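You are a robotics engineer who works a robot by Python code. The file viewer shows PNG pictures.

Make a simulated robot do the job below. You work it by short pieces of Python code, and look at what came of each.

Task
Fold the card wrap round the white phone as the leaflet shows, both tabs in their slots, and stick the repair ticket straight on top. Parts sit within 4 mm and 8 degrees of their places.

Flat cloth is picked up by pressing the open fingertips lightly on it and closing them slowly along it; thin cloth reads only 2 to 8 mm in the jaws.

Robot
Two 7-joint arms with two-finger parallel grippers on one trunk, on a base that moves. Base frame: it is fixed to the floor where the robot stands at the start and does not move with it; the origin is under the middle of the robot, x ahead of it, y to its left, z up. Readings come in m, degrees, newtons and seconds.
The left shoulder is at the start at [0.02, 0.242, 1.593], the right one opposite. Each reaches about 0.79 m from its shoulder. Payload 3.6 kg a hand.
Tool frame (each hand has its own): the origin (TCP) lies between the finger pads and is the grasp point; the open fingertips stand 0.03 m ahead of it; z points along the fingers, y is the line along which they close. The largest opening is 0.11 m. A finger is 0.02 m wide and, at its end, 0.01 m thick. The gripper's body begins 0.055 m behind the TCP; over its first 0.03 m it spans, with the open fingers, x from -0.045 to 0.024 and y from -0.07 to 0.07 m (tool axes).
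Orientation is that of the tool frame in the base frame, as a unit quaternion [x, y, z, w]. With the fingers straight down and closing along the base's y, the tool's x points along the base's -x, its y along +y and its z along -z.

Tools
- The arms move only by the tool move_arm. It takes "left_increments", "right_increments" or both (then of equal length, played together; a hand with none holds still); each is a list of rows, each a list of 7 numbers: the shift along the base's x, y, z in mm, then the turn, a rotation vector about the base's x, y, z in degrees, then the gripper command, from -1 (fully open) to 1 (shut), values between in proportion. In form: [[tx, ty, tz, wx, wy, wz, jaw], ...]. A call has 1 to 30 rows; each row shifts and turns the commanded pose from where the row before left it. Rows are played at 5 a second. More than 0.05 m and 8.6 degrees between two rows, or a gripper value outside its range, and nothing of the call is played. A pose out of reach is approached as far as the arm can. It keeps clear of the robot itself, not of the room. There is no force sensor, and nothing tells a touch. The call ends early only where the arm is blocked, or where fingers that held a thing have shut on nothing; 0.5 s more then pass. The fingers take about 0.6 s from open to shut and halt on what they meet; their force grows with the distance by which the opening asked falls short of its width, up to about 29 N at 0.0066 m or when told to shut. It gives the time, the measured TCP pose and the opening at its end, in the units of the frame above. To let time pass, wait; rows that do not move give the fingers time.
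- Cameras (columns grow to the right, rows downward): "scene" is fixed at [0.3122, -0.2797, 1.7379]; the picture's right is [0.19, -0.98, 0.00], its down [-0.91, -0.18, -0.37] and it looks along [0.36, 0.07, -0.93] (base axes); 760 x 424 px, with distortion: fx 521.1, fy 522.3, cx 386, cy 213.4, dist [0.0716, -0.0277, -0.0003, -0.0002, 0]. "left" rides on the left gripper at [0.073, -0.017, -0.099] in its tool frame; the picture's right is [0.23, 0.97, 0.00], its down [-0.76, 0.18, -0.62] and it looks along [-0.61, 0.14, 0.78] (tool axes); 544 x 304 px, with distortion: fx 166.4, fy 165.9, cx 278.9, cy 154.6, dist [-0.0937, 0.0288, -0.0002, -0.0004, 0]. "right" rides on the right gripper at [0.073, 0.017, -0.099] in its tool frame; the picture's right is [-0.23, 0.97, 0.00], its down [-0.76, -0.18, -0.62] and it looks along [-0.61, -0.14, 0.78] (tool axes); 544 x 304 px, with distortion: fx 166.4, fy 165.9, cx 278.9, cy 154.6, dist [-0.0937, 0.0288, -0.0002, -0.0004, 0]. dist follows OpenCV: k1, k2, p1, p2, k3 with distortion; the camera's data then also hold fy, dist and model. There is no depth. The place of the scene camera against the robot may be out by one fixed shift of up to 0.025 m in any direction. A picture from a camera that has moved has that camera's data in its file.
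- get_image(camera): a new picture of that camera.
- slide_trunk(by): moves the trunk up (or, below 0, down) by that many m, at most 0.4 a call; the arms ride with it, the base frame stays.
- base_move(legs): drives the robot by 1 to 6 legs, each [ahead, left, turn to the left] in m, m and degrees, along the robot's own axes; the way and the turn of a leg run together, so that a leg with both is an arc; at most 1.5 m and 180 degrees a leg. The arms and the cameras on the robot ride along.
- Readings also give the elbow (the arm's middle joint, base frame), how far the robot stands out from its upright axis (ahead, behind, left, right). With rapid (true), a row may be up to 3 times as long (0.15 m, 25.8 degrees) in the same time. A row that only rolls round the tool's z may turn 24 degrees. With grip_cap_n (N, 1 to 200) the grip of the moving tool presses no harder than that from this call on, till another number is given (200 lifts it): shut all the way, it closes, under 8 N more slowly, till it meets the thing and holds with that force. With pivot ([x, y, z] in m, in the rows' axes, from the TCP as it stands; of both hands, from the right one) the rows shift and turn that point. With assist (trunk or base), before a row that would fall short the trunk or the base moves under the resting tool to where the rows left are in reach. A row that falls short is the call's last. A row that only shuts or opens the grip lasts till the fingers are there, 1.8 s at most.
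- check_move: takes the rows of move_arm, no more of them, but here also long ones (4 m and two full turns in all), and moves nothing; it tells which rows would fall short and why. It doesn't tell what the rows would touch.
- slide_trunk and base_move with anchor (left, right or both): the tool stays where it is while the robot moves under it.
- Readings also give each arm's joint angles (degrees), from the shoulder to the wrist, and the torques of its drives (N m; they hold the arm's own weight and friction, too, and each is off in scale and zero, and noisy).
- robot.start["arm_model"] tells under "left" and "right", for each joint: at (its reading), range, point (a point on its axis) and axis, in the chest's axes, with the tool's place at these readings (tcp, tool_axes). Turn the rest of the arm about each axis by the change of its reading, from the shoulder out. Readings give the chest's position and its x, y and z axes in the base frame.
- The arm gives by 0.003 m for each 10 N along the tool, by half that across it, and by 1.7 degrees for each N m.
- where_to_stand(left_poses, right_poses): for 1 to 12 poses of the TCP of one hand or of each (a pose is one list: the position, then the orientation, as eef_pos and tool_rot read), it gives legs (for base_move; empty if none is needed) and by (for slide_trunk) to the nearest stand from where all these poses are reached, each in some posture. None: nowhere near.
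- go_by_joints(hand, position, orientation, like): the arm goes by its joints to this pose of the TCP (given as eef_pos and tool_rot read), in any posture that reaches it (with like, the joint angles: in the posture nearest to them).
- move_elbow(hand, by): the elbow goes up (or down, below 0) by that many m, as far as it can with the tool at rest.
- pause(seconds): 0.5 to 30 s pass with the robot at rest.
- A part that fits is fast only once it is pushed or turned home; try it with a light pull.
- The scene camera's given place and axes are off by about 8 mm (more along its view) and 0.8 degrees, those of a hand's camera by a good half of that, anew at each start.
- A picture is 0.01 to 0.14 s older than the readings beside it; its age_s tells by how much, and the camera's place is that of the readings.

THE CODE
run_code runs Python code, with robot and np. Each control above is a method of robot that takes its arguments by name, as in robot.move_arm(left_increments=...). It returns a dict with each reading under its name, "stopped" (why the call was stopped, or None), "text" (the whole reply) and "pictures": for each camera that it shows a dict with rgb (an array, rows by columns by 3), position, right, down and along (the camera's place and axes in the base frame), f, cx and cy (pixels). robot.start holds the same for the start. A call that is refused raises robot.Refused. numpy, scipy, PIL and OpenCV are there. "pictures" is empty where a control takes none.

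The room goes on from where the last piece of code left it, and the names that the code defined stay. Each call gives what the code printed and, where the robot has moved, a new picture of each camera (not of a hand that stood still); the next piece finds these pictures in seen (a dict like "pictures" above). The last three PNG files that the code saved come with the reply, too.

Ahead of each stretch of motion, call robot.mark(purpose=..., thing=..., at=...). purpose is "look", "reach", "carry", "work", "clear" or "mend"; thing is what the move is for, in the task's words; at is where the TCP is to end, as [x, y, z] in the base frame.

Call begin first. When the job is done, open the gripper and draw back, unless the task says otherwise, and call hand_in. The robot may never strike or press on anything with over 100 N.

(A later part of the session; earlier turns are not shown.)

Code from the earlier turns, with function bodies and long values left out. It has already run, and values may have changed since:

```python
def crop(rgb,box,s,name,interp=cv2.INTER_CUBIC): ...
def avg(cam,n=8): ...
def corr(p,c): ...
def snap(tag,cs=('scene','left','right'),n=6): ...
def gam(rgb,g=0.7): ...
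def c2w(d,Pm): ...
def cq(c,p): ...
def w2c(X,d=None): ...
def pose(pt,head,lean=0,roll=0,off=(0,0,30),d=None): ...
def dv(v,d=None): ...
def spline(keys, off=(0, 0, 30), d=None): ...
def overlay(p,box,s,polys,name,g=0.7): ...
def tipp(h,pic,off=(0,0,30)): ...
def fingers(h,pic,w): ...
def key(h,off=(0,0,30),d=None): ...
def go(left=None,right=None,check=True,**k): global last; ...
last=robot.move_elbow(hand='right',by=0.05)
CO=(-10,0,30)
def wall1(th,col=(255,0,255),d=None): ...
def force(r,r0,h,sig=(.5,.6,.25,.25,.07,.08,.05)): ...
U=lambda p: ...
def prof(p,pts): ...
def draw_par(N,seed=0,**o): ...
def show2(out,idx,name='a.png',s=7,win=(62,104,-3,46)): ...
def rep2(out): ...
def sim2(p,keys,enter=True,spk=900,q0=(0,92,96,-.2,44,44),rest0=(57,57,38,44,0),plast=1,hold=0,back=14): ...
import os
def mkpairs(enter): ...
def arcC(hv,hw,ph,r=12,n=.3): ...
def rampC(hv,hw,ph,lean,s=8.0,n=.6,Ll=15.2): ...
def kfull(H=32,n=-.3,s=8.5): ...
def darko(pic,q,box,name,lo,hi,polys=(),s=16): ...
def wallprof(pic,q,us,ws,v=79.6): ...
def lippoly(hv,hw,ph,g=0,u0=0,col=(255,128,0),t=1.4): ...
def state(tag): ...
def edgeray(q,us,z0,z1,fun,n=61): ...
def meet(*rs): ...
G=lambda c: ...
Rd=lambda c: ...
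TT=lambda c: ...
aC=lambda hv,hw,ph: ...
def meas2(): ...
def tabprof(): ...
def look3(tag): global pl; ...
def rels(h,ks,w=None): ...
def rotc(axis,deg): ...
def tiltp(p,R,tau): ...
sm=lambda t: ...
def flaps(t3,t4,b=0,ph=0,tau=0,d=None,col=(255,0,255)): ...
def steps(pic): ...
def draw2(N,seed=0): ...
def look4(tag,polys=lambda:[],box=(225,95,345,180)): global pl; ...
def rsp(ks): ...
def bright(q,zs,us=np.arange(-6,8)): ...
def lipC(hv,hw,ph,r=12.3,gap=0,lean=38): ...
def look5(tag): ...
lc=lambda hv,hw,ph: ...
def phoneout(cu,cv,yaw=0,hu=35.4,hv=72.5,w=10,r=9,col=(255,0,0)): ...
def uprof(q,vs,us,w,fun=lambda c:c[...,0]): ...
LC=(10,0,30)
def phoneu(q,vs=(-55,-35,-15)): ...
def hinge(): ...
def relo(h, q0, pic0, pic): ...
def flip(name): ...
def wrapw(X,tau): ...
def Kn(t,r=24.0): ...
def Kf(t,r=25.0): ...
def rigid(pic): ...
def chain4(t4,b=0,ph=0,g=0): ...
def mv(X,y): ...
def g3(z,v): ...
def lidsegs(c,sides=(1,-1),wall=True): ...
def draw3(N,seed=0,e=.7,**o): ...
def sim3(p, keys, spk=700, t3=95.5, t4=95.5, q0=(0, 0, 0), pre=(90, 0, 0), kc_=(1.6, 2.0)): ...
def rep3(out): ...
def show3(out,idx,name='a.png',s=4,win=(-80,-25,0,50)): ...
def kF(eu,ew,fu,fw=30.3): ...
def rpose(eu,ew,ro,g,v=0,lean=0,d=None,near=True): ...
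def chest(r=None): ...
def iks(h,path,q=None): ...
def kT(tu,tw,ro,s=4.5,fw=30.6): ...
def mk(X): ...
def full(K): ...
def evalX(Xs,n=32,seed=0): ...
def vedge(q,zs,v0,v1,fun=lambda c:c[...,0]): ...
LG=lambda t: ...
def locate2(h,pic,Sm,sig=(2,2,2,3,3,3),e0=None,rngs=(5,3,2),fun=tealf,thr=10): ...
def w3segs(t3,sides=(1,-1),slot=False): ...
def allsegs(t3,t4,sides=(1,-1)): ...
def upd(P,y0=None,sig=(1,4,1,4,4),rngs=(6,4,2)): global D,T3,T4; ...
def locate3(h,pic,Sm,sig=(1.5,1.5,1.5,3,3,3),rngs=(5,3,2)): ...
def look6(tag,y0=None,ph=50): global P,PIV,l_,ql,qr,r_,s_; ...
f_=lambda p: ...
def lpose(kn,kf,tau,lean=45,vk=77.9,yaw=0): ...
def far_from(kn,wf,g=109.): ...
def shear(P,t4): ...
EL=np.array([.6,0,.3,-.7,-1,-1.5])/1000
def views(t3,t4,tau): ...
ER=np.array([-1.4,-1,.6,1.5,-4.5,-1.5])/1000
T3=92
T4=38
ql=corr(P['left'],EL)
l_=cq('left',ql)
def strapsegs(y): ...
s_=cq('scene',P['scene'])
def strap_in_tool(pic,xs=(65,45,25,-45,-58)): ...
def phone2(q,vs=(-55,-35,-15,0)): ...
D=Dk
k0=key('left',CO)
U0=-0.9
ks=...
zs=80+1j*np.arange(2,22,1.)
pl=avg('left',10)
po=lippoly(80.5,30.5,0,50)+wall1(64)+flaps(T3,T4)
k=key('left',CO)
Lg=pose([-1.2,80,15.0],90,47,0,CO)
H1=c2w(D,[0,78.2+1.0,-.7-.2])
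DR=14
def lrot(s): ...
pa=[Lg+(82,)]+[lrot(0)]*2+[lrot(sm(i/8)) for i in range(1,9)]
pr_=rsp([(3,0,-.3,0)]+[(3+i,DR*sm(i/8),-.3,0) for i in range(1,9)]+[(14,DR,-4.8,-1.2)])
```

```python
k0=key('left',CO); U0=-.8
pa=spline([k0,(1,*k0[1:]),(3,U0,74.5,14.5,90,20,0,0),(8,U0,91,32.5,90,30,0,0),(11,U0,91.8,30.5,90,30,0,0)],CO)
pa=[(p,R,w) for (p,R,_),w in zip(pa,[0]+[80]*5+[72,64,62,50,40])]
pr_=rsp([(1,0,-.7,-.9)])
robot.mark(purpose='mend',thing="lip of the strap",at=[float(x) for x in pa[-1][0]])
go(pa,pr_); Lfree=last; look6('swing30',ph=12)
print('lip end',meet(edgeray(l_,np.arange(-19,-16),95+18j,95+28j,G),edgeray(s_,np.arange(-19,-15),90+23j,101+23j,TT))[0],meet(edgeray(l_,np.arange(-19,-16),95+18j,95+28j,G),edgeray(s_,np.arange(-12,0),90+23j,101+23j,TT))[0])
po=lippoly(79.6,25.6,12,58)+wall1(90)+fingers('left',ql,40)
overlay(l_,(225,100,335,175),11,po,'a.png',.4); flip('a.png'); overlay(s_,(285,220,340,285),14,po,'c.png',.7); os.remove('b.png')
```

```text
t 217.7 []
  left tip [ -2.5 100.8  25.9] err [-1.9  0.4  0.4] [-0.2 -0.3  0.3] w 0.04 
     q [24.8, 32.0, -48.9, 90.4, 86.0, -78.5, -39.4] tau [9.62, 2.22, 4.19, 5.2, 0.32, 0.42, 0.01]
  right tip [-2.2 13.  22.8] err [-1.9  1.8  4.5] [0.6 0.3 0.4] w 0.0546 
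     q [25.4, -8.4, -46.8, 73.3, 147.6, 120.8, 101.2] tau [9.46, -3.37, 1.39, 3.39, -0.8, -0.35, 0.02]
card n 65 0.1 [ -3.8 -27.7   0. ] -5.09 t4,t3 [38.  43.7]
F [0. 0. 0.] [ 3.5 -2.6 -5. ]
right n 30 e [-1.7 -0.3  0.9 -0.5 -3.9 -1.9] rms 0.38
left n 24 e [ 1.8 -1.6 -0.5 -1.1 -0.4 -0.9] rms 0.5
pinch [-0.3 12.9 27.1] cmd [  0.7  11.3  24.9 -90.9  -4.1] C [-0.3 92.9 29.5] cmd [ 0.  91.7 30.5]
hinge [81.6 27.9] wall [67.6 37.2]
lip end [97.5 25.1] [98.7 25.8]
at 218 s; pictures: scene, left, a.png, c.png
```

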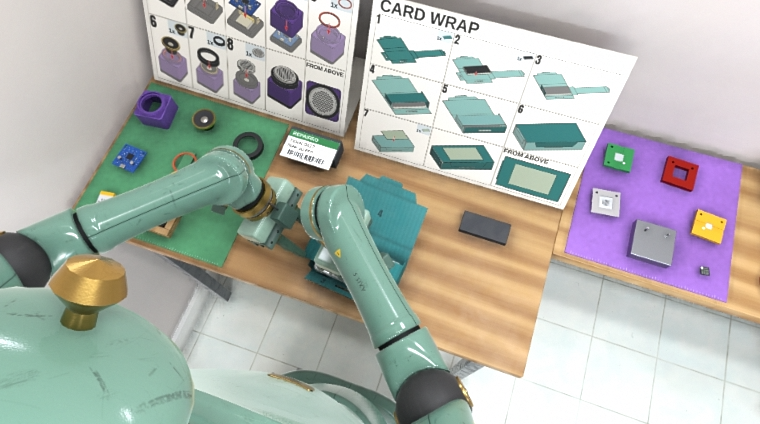

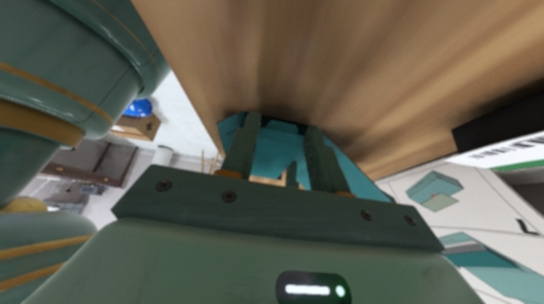

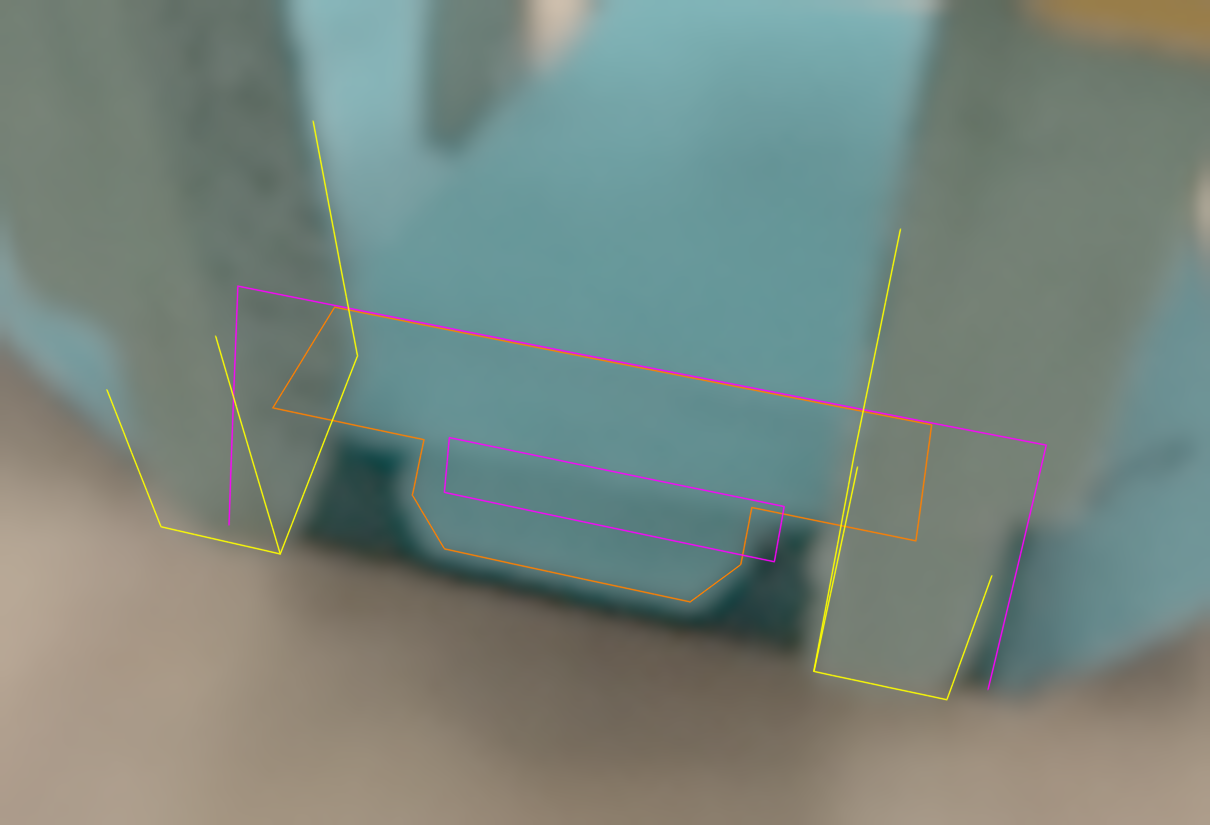

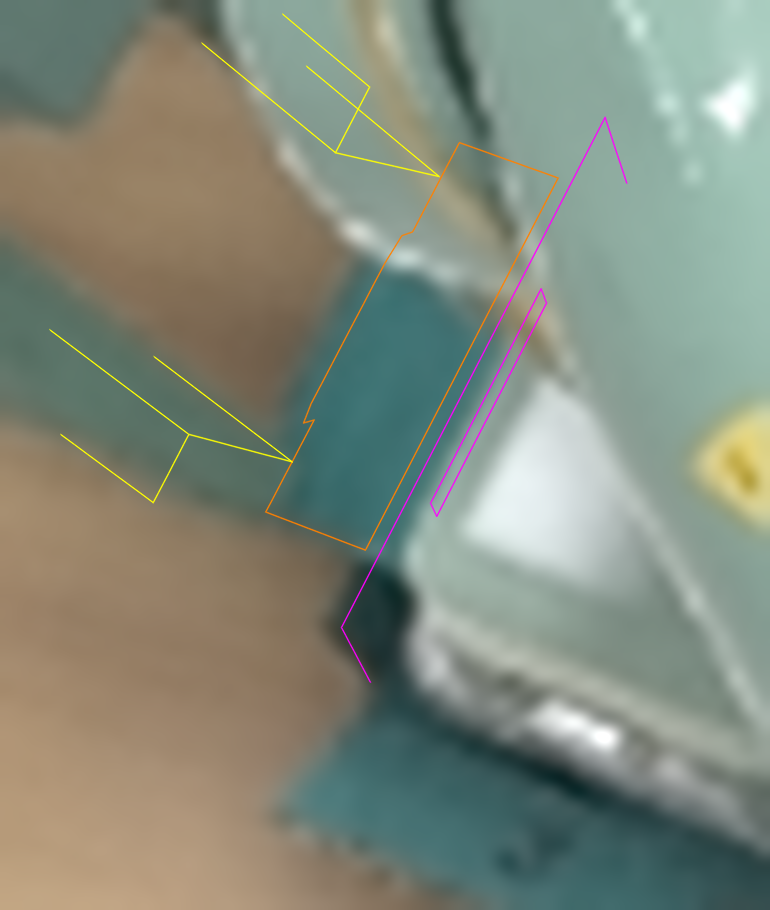

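```python
U0=0.1
pa=spline([key('left',CO),(2,U0,*lc(80.6,26,20),90,31,0,40),(4,U0,*lc(80.5,26,42),90,33,0,40),(6,U0,*lc(80.0,26.1,59),90,35,0,40),(10,U0,*lc(79.0,31.8,64),90,38,0,40)],CO)
pr_=rsp([(4,-.7,0,0),(6,-1.5,0,.4),(7,-1.4,1,.8),(10,-.3,6.2,2.2)])
robot.mark(purpose='mend',thing="strap's tab into its slot",at=[float(x) for x in pa[-1][0]])
go(pa,pr_); look6('swing3b',ph=65)
zs=80+1j*np.arange(2,22,1.); print(zs.imag); print(bright(l_,zs)); print(bright(l_,zs,np.arange(-19,-17)))
pl=avg('left',10); crop(np.vstack([gam(p_['rgb'][::-1,::-1],.35)[304-165:304-105,544-320:544-240] for p_ in(LG('reswing1')['P']['left'],pl)]),(0,0,80,120),9,'c.png'); os.remove('b.png')
```

```text
t 220.1 []
  left tip [-1.3 94.1 16.3] err [-1.5  0.8  0.9] [ 0.  -0.3  0.2] w 0.0398 
     q [22.5, 30.9, -45.8, 85.0, 93.1, -74.2, -51.2] tau [9.21, 2.54, 3.7, 5.64, 0.5, 0.53, 0.01]
  right tip [ 0.4 10.4 24.8] err [-0.1 -0.5  0.4] [0.3 0.4 0. ] w 0.0546 
     q [23.7, -8.1, -44.5, 76.0, 146.6, 121.0, 99.5] tau [10.02, -6.75, 1.01, 5.64, -0.09, -0.05, 0.02]
card n 66 0.07 [ -2.8 -28.2   0. ] -5.35 t4,t3 [38.1 43.4]
F [-0.3 -1.2 -0.1] [1.4 0.4 1. ]
right n 31 e [-1.9 -0.5  1.1  0.1 -4.8 -0.6] rms 0.4
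left n 17 e [ 1.2 -0.5 -2.3 -0.7 -0.9  1. ] rms 0.53
pinch [-0.6 10.6 29.7] cmd [ -0.5  11.5  31.1 -90.6  -1.9] C [-1.7 87.8 21.3] cmd [-1.4 85.8 21.6]
hinge [79.  31.4] wall [67.8 36.7]
[ 2.  3.  4.  5.  6.  7.  8.  9. 10. 11. 12. 13. 14. 15. 16. 17. 18. 19. 20. 21.]
[ 8.  8.  9.  9.  9.  9.  8. 10. 14. 16. 17. 18. 20. 26. 34. 38. 40. 41. 42. 42.]
[ 7.  9. 10. 11. 12. 13. 14. 14. 13. 12. 11. 11. 14. 22. 30. 35. 36. 37. 38. 39.]
at 220 s; pictures: scene, right, left, a.png, c.png
```

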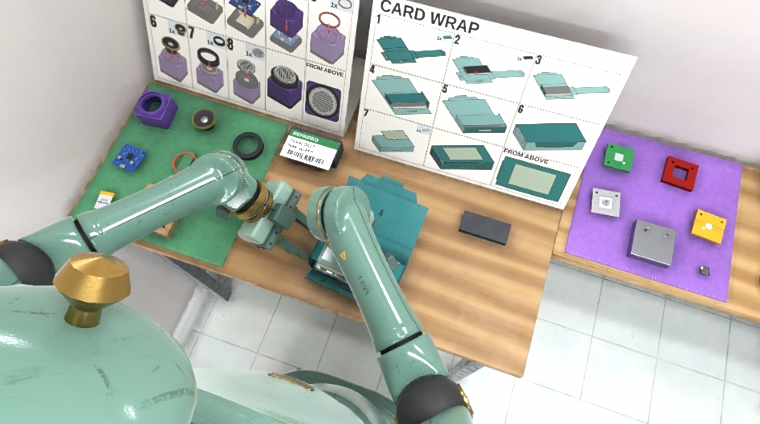

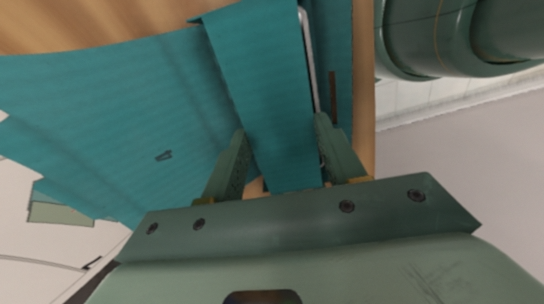

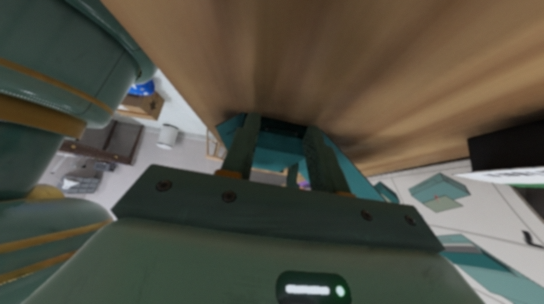

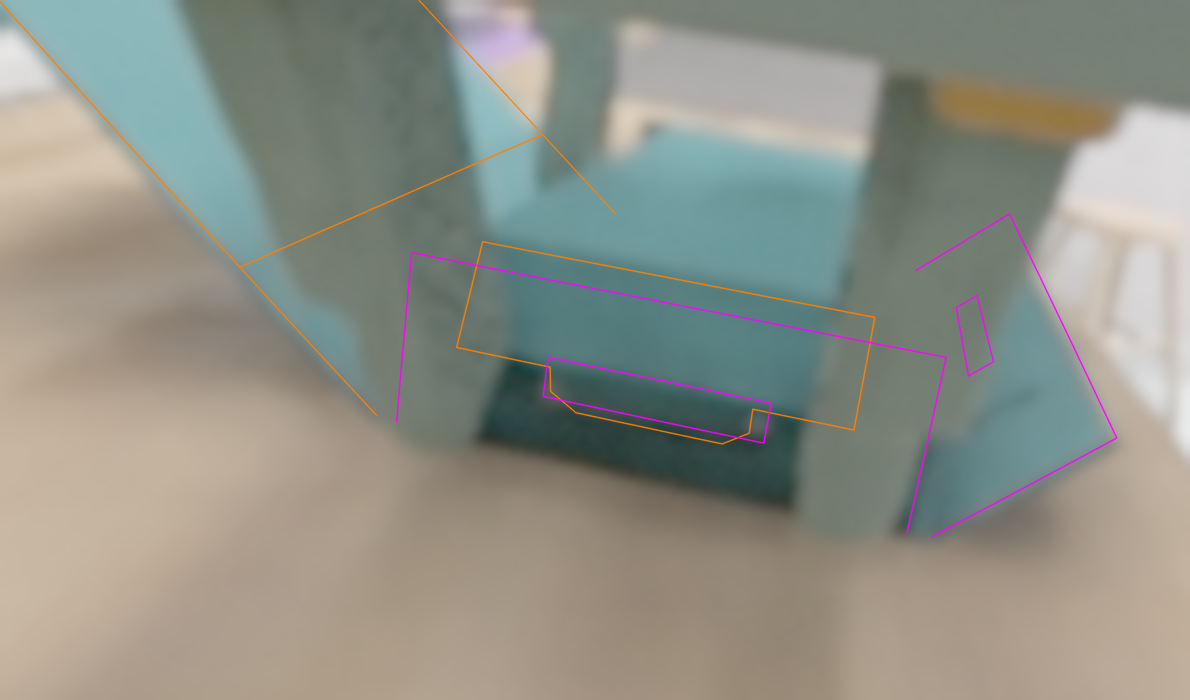

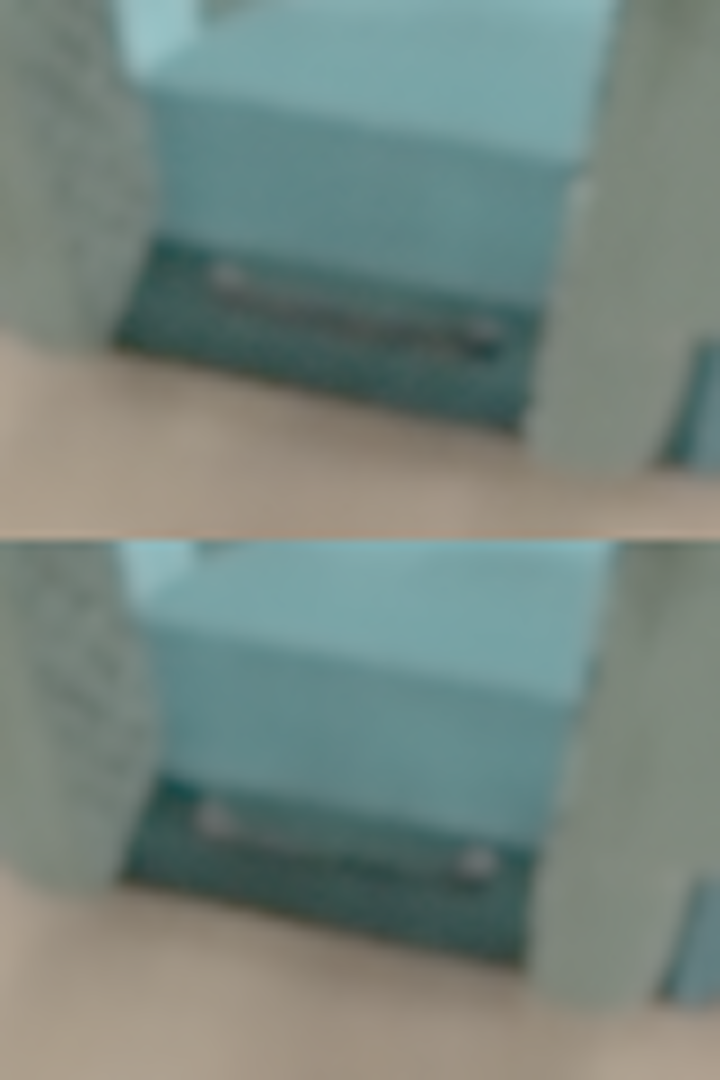

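```python
U0=-.8
pa=spline([key('left',CO),(1,U0,*lc(79,32.6,67),90,38,0,40),(4,U0,*lc(78.6,31.3,83),90,38,0,40),(7,U0,*lc(78.2,28.0,90),90,38,0,40),(10,U0,76.3,16.2,90,38,0,40),(13,U0,72.6,17.2,90,38,0,40)],CO)
pr_=rsp([(1,0,.8,0),(4,-.3,.2,0),(7,-.9,-2.6,-.7),(9,-1.4,-7.3,-1.3),(11,-1.9,-10,-1.3),(13,-2.8,-10.2,-1.3)])
robot.mark(purpose='mend',thing="press the strap's tab home in its slot",at=[float(x) for x in pa[-1][0]])
go(pa,pr_); look6('home3',ph=90)
zs=79+1j*np.arange(2,22,1.); print(bright(l_,zs)); print(bright(l_,zs,np.arange(-19,-17)))
pl=avg('left',10); crop(np.vstack([gam(p_['rgb'][::-1,::-1],.35)[304-165:304-105,544-320:544-240] for p_ in(LG('rehome')['P']['left'],pl)]),(0,0,80,120),9,'c.png')
```

```text
t 223.1 []
  left tip [-2.7 87.5 10.3] err [-2.1  6.7 -0.6] [ 0.6 -0.5  0.3] w 0.0399 
     q [23.0, 29.3, -46.6, 83.6, 91.3, -73.8, -50.8] tau [9.61, -3.53, 2.49, 8.87, 2.05, 1.62, 0.14]
  right tip [-1.9  8.8 24.2] err [-1.3  0.5  9.9] [0.1 0.4 0.2] w 0.0546 
     q [24.8, -8.2, -45.6, 73.9, 147.0, 120.7, 100.5] tau [4.71, -2.1, 0.24, 0.46, 0.02, -0.65, -0.1]
card n 65 0.09 [ -2.9 -32.1   0. ] -5.34 t4,t3 [38.3 43.4]
F [  0.1 -11.    1.3] [  3.8   2.8 -20.3]
right n 30 e [-0.6 -0.3  1.4 -0.2 -5.8 -0.9] rms 0.74
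left n 16 e [ 1.2  0.1 -1.6 -0.7 -1.5  1.2] rms 0.54
pinch [-0.3 13.7 27.4] cmd [ -0.6  12.6  20.9 -90.7  -3.2] C [-1.3 83.3 16.1] cmd [-1.  76.5 17.2]
hinge [83.2 26.1] wall [80.3 25.8]
[ 7.  8.  9. 10. 11. 10.  8.  8.  9. 12. 14. 15. 15. 15. 15. 16. 17. 17. 17. 17.]
[ 7.  7.  8.  9. 10. 10. 11. 10. 10. 11. 11. 11. 12. 13. 13. 14. 16. 18. 19. 20.]
at 223 s; pictures: scene, right, left, a.png, b.png, c.png
```

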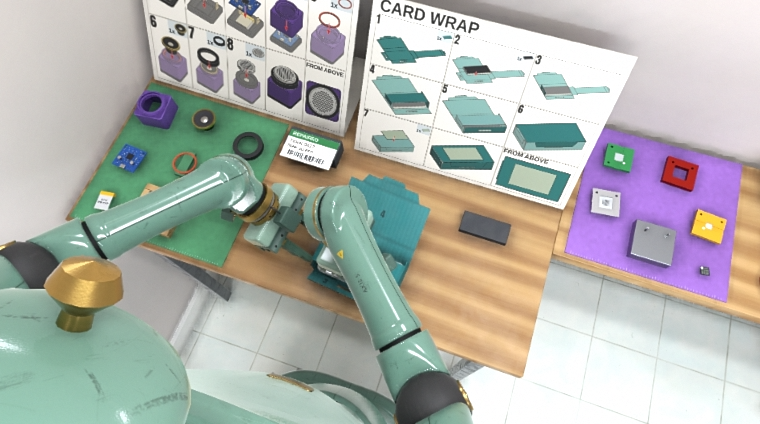

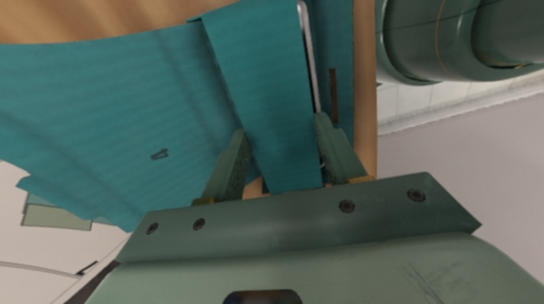

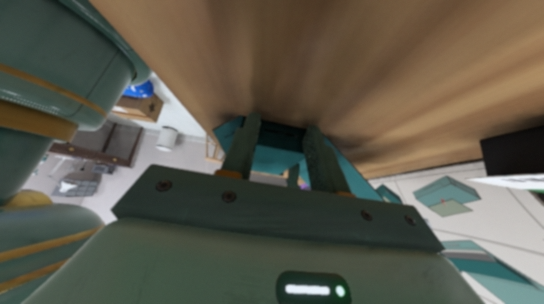

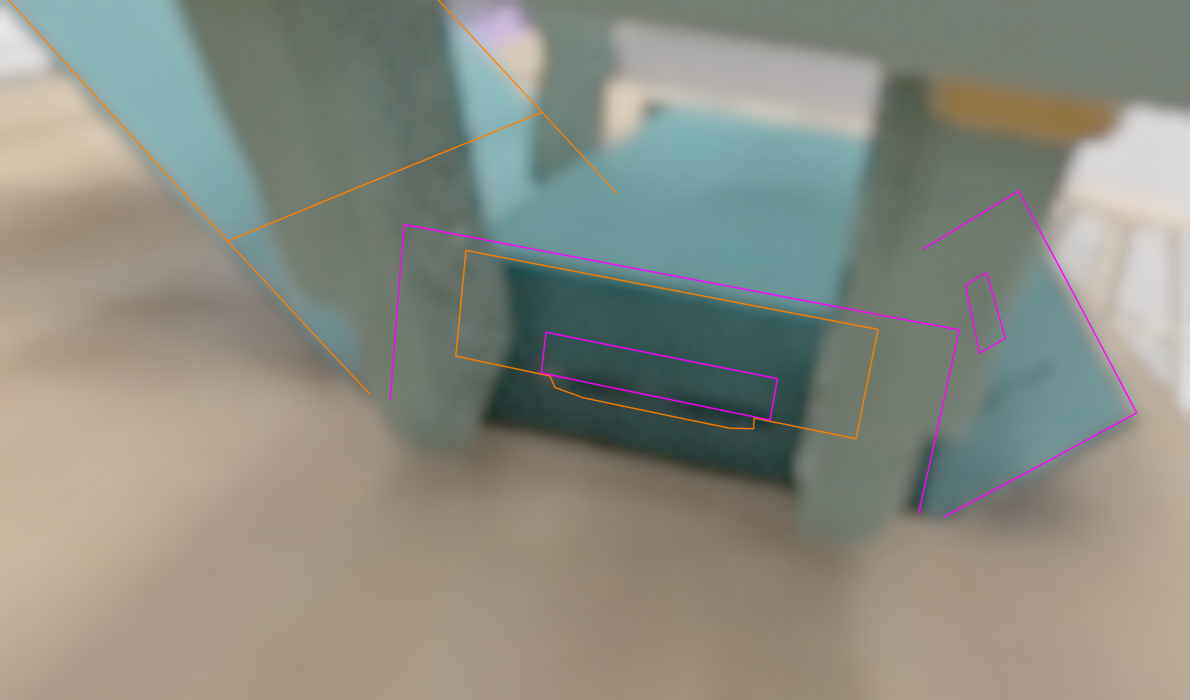

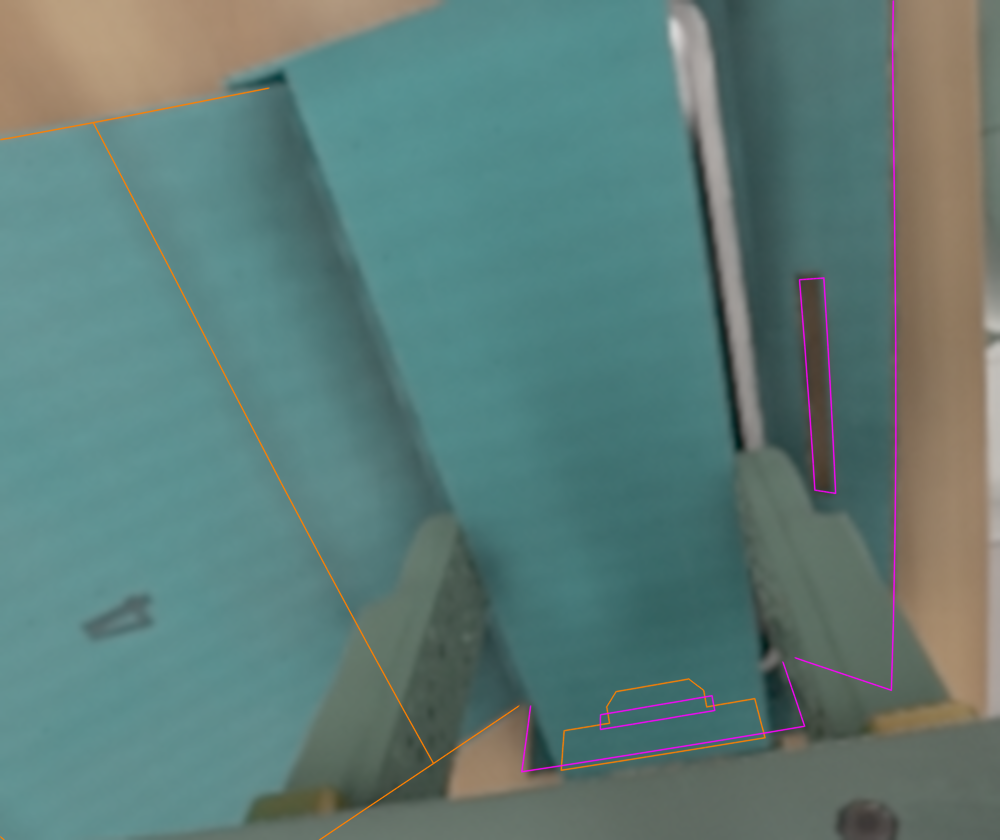

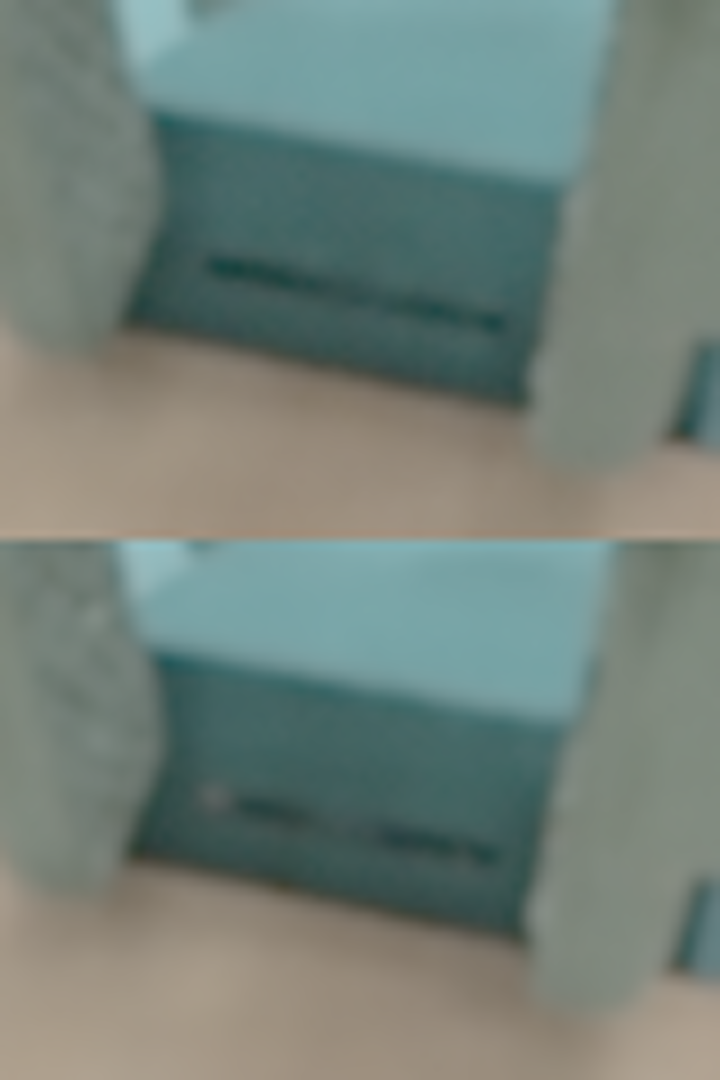

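```python
k=key('left',LC); print(np.round(k,1))
pa=spline([k,(2,k[1],k[2]+9,k[3]+1,90,38,0,40),(5,-5,k[2]+8,24,90,45,0,30),(7,-10,90,34,90,50,0,16),(9,-12,76.5,32.5,90,52,0,13),(12,-12,74.5,23.8,90,52,0,13)],LC)
pr_=rsp([(2,1.0,1.5,0),(5,1.4,5.5,0),(12,1.0,6.0,0)])
print([w2c(p+R@np.array(CO)/1000)[1:].round(0).tolist() for p,R,w in pa]); print([w2c(p+R@np.array(LC)/1000)[1:].round(0).tolist() for p,R,w in pa])
robot.mark(purpose='work',thing='card wrap: pin it down',at=[float(x) for x in pa[-1][0]])
go(pa,pr_); look6('pinned',ph=95); print('LC',tipp('left',ql,LC).round(1))
pl=avg('left',10); crop(gam(pl['rgb'][::-1,::-1],.35),(544-335,304-150,544-215,304-70),10,'c.png'); os.remove('b.png')
```

```text
[ 0.  -1.  92.3  4.9 90.  38.  -0.  40. ]
[[83.0, 17.0], [85.0, 18.0], [86.0, 22.0], [86.0, 30.0], [86.0, 38.0], [83.0, 45.0], [77.0, 49.0], [70.0, 49.0], [64.0, 48.0], [63.0, 46.0], [62.0, 43.0], [62.0, 40.0]]
[[98.0, 5.0], [101.0, 6.0], [101.0, 10.0], [101.0, 17.0], [100.0, 24.0], [96.0, 30.0], [90.0, 34.0], [82.0, 34.0], [77.0, 32.0], [75.0, 31.0], [75.0, 28.0], [74.0, 24.0]]
t 225.7 []
  left tip [-12.   68.6  35.5] err [-0.3  0.4  3.6] [-0.6 -0.1  0.6] w 0.0129 
     q [18.6, 28.9, -41.1, 81.9, 107.0, -72.4, -64.4] tau [6.37, 3.97, 1.88, 1.9, -0.93, -0.43, 0.02]
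  right tip [-2.3 13.  24.1] err [-1.5 -0.2  3.8] [0.1 0.4 0.2] w 0.0546 
     q [24.6, -8.3, -45.6, 74.0, 146.6, 120.8, 100.4] tau [9.06, -4.97, 0.99, 4.01, -0.15, 0.4, -0.06]
card n 64 0.07 [ -3.2 -32.2   0. ] -5.33 t4,t3 [38.2 43.5]
F [-1.6  0.4 -8.6] [-0.4 -2.6 -1. ]
right n 30 e [-0.5 -0.5  1.6  0.1 -5.9 -0.9] rms 0.71
left n 12 e [ 2.   0.7 -1.9 -0.7 -2.4 -0.6] rms 0.6
pinch [-0.4 14.2 27.2] cmd [ -0.4  13.7  26.9 -90.7  -3.2] C [-10.7  63.8  43. ] cmd [-11.8  62.3  39.6]
hinge [81.4 27.8] wall [82.5 24.1]
LC [-10.8  75.9  27.1]
at 226 s; pictures: scene, left, a.png, c.png
```

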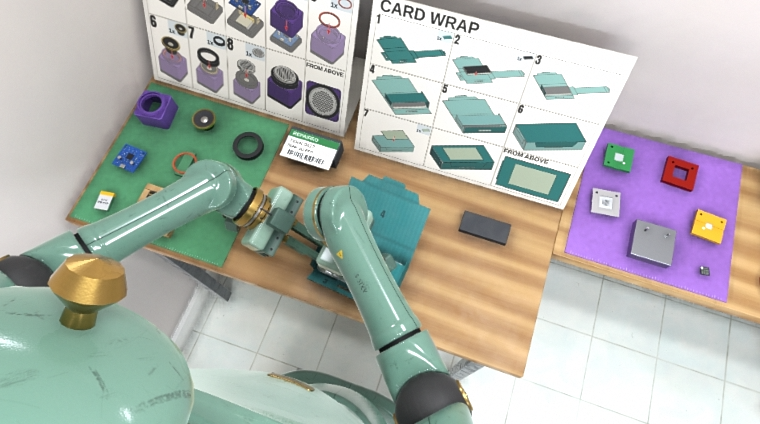

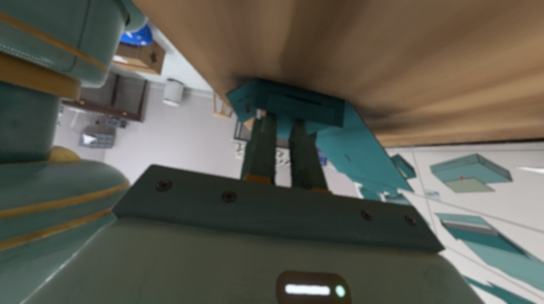

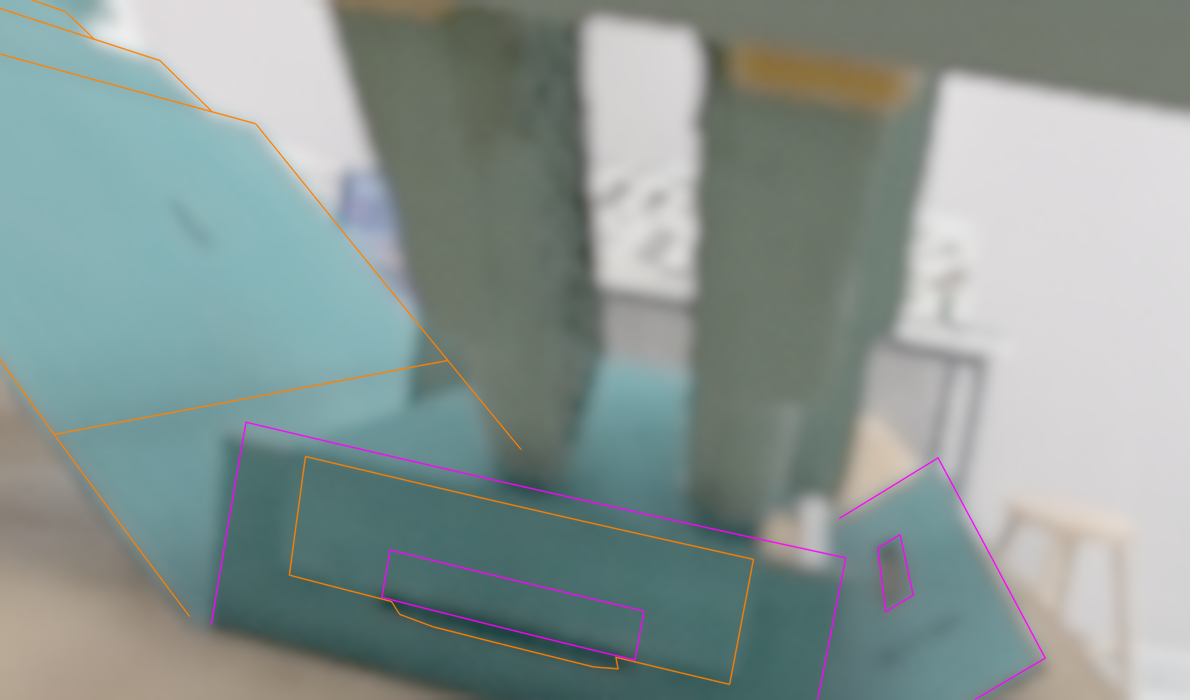

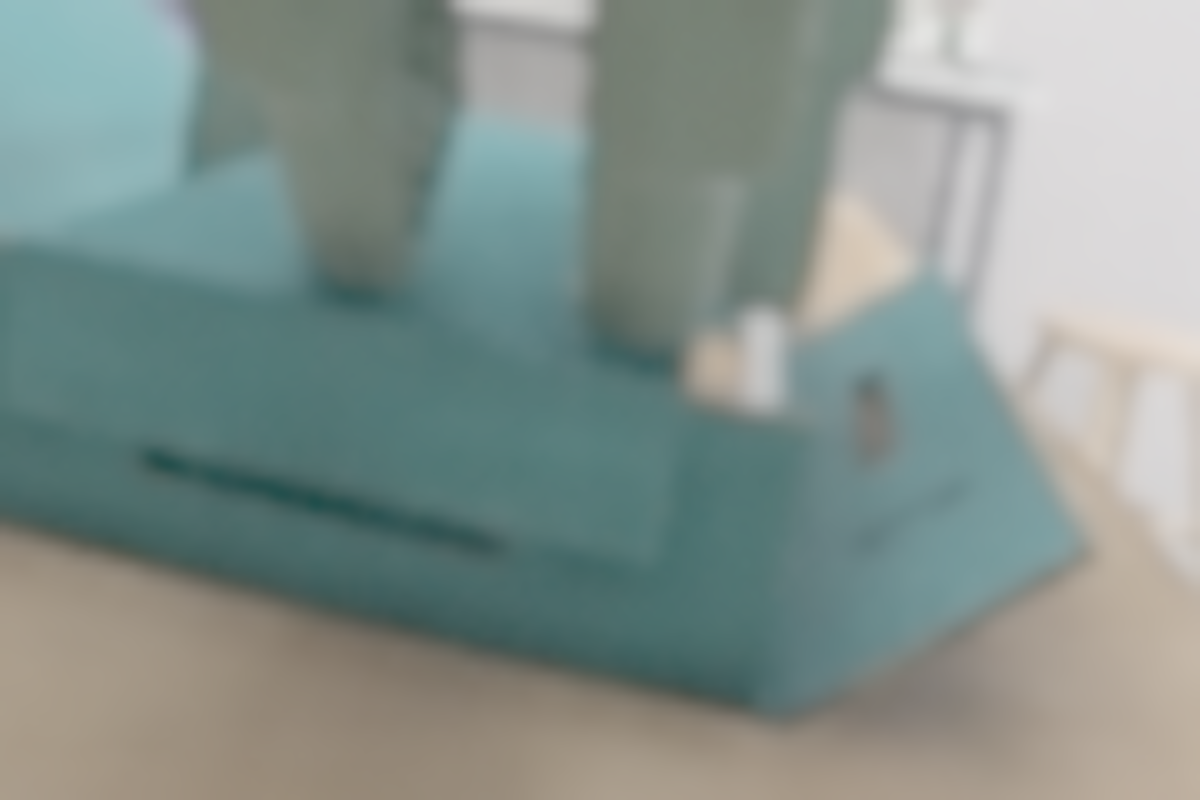

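```python
FE=(0,-36,30); k=key('right',FE); print(np.round(k,1))
pr_=spline([k,(2,*k[1:7],72),(4,k[1]+1,k[2],45,-90,-2,0,72),(7,85,10,92,-90,-1,0,72),(10,150,7,103,-90,0,0,72),(12,160,6,92,-90,0,0,72),(14,159,6,71,-90,0,0,72)],FE)
pr_=[(p,R,72) for p,R,w in pr_]
print([w2c(p+R@np.array(FE)/1000)[::2].round(0).tolist() for p,R,w in pr_]); iks('right',pr_[6::3])
robot.mark(purpose='reach',thing='card wrap: lid (flap 4)',at=[float(x) for x in pr_[-1][0]])
go(rels('left',[(2,0,-1.5,-.6)]),pr_[:2]); go(None,pr_[2:]); Rfree=last
P=snap('behind lid'); upd(P); qr=locate3('right',P['right'],allsegs(T3,T4),rngs=(8,5,3)); print(tipp('right',qr,FE).round(1),force(last,Lfree,'left')[0])
overlay(cq('right',qr),(150,0,544,220),3,flaps(T3,T4)+fingers('right',qr,72),'a.png',.7)
overlay(cq('scene',P['scene']),(280,170,450,320),7,flaps(T3,T4)+wall1(84)+phoneout(0,0,w=8.5),'b.png',.7)
crop(gam(P['left']['rgb'][::-1,::-1],.35),(544-355,304-150,544-215,304-70),9,'c.png')
```

```text
[  0.   35.6  12.9  20.3 -90.7  -3.2   0.    0. ]
[[36.0, 20.0], [36.0, 20.0], [36.0, 29.0], [37.0, 45.0], [45.0, 62.0], [64.0, 80.0], [85.0, 92.0], [108.0, 97.0], [134.0, 101.0], [150.0, 103.0], [157.0, 99.0], [160.0, 92.0], [160.0, 83.0], [159.0, 71.0]]
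[ 34.  -6. -44.  77. 149. 132.  93.] 0.0 elbow [-137. -204.  271.] wrist [ 49.  14. 312.]
[ 43. -10. -36.  61. 153. 123.  90.] 0.0 elbow [-104. -182.  305.] wrist [114.   7. 323.]
[ 43. -12. -33.  54. 154. 116.  91.] 0.0 elbow [-104. -173.  309.] wrist [124.   6. 303.]
t 226.5 []
  left tip [-11.2  67.7  36.5] err [0.3 0.9 5.2] [-0.6  0.   0.4] w 0.0129 
     q [18.6, 28.8, -41.1, 81.9, 106.9, -72.3, -64.4] tau [5.65, 4.03, 1.54, 2.13, -0.86, -0.39, 0.01]
  right tip [-2.2 11.8 21.8] err [-1.6 -1.5  1.5] [0.1 0.4 0.2] w 0.0715 
     q [24.4, -8.2, -45.6, 74.1, 146.6, 120.6, 100.4] tau [10.22, -5.98, 1.06, 5.59, -0.14, 0.11, -0.06]
t 229.3 []
  right tip [120.1   5.5  72.5] err [-2.7 -0.6  1.5] [ 0.3  0.2 -0. ] w 0.0715 
     q [41.2, -14.8, -28.1, 53.2, 148.9, 114.5, 88.6] tau [14.31, -5.19, 0.44, 5.88, -0.18, 0.14, -0.03]
card n 44 0.05 [ -3.1 -32.3   0. ] -5.28 t4,t3 [38.6 43.6]
right n 68 e [-0.8 -0.4  0.7 -2.5 -6.3 -1.3] rms 0.7
[156.8   6.2  70.3] [-1.5 -0.4 -9. ]
at 229 s; pictures: scene, right, a.png, b.png, c.png
```

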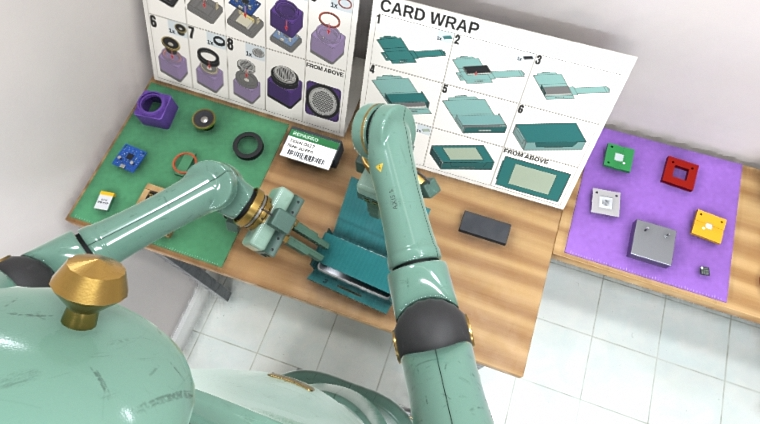

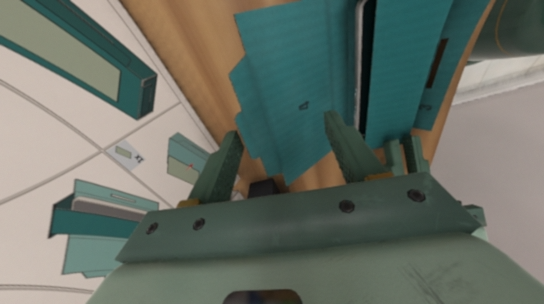

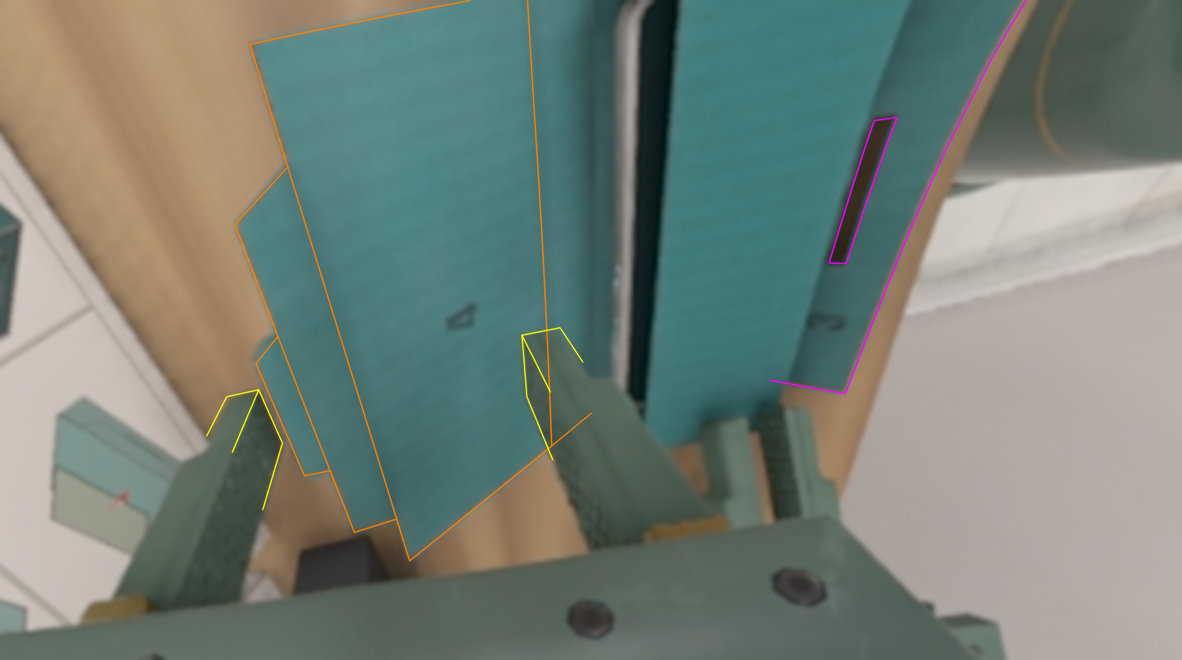

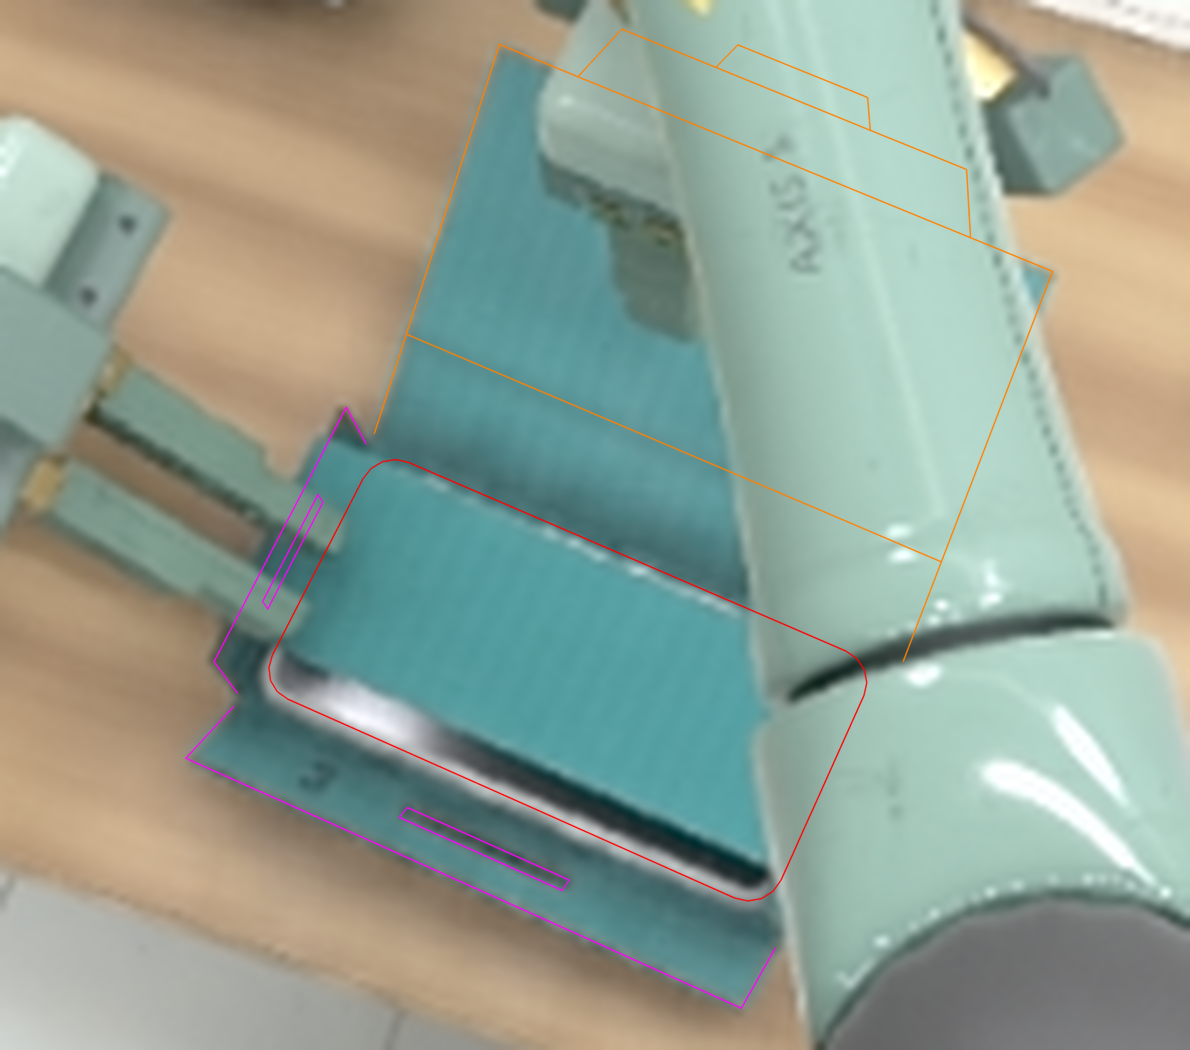

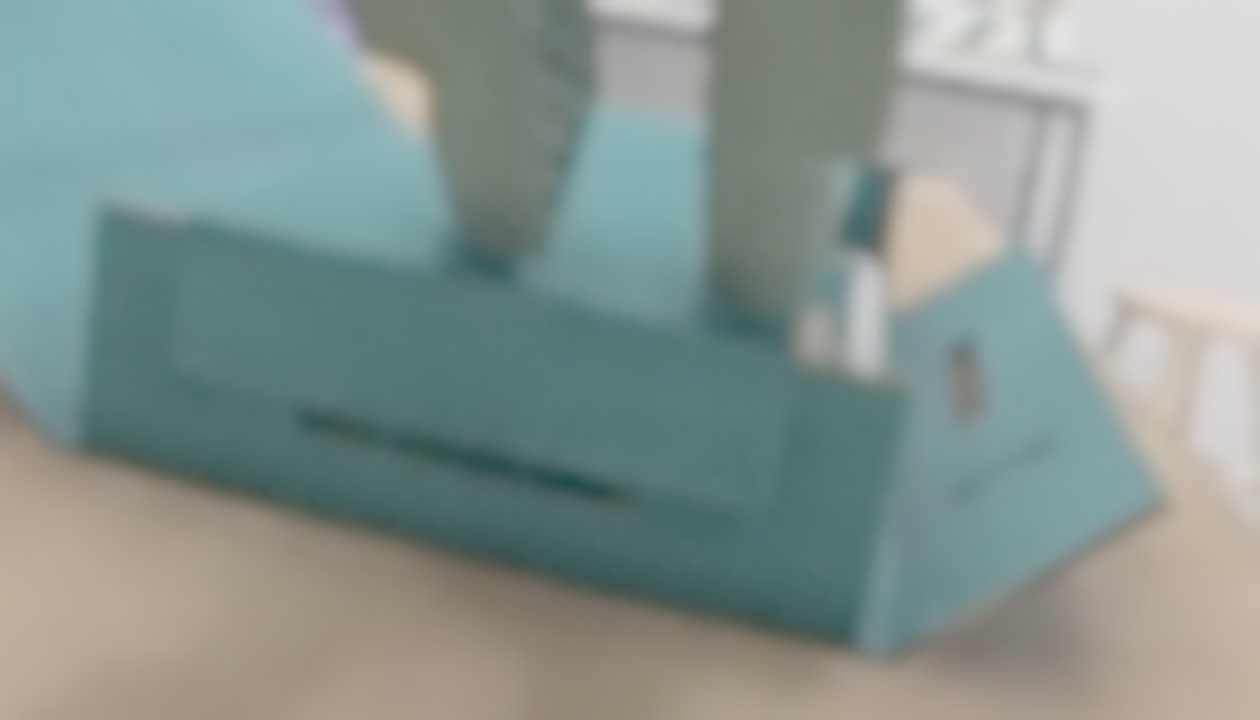

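```python
k=key('right',FE)
pr_=spline([k,(2,148,6,74,-90,0,0,72),(4,131,6,90,-90,0,0,72),(6,106,6,102,-90,0,0,72),(8,80,6,99,-90,0,0,72),(10,57,6,89,-90,0,0,72),(12,28,6,87.7,-90,0,0,72),(14,3,6,79.5,-90,0,0,72),(16,-7.3,6,71.6,-90,0,0,72)],FE)
robot.mark(purpose='work',thing='card wrap: fold wall 4 up and the lid half over',at=[float(x) for x in pr_[-1][0]])
go(None,pr_)
P=snap('lid half'); qr=corr(P['right'],ER); ql=corr(P['left'],EL); print(tipp('right',qr,FE).round(1),force(last,Lfree,'left')[0])
po=flaps(T3,96,42)
overlay(cq('right',qr),(100,0,440,220),4,po,'a.png',.7)
overlay(cq('scene',P['scene']),(280,170,450,320),7,po,'b.png',.7)
overlay(cq('left',ql),(205,65,375,190),7,po,'c.png',.4); flip('c.png')
```

```text
t 233.4 []
  right tip [-44.    5.6  70.9] err [-0.7 -0.5 -0.7] [ 0.1  0.1 -0.1] w 0.0715 
     q [19.9, -3.1, -48.6, 94.4, 139.1, 137.6, 94.3] tau [7.99, -5.73, 1.36, 5.05, 0.01, 0.09, -0.07]
[-7.3  5.3 71.2] [-1.5 -0.6 -9.2]
at 233 s; pictures: scene, right, a.png, b.png, c.png
```

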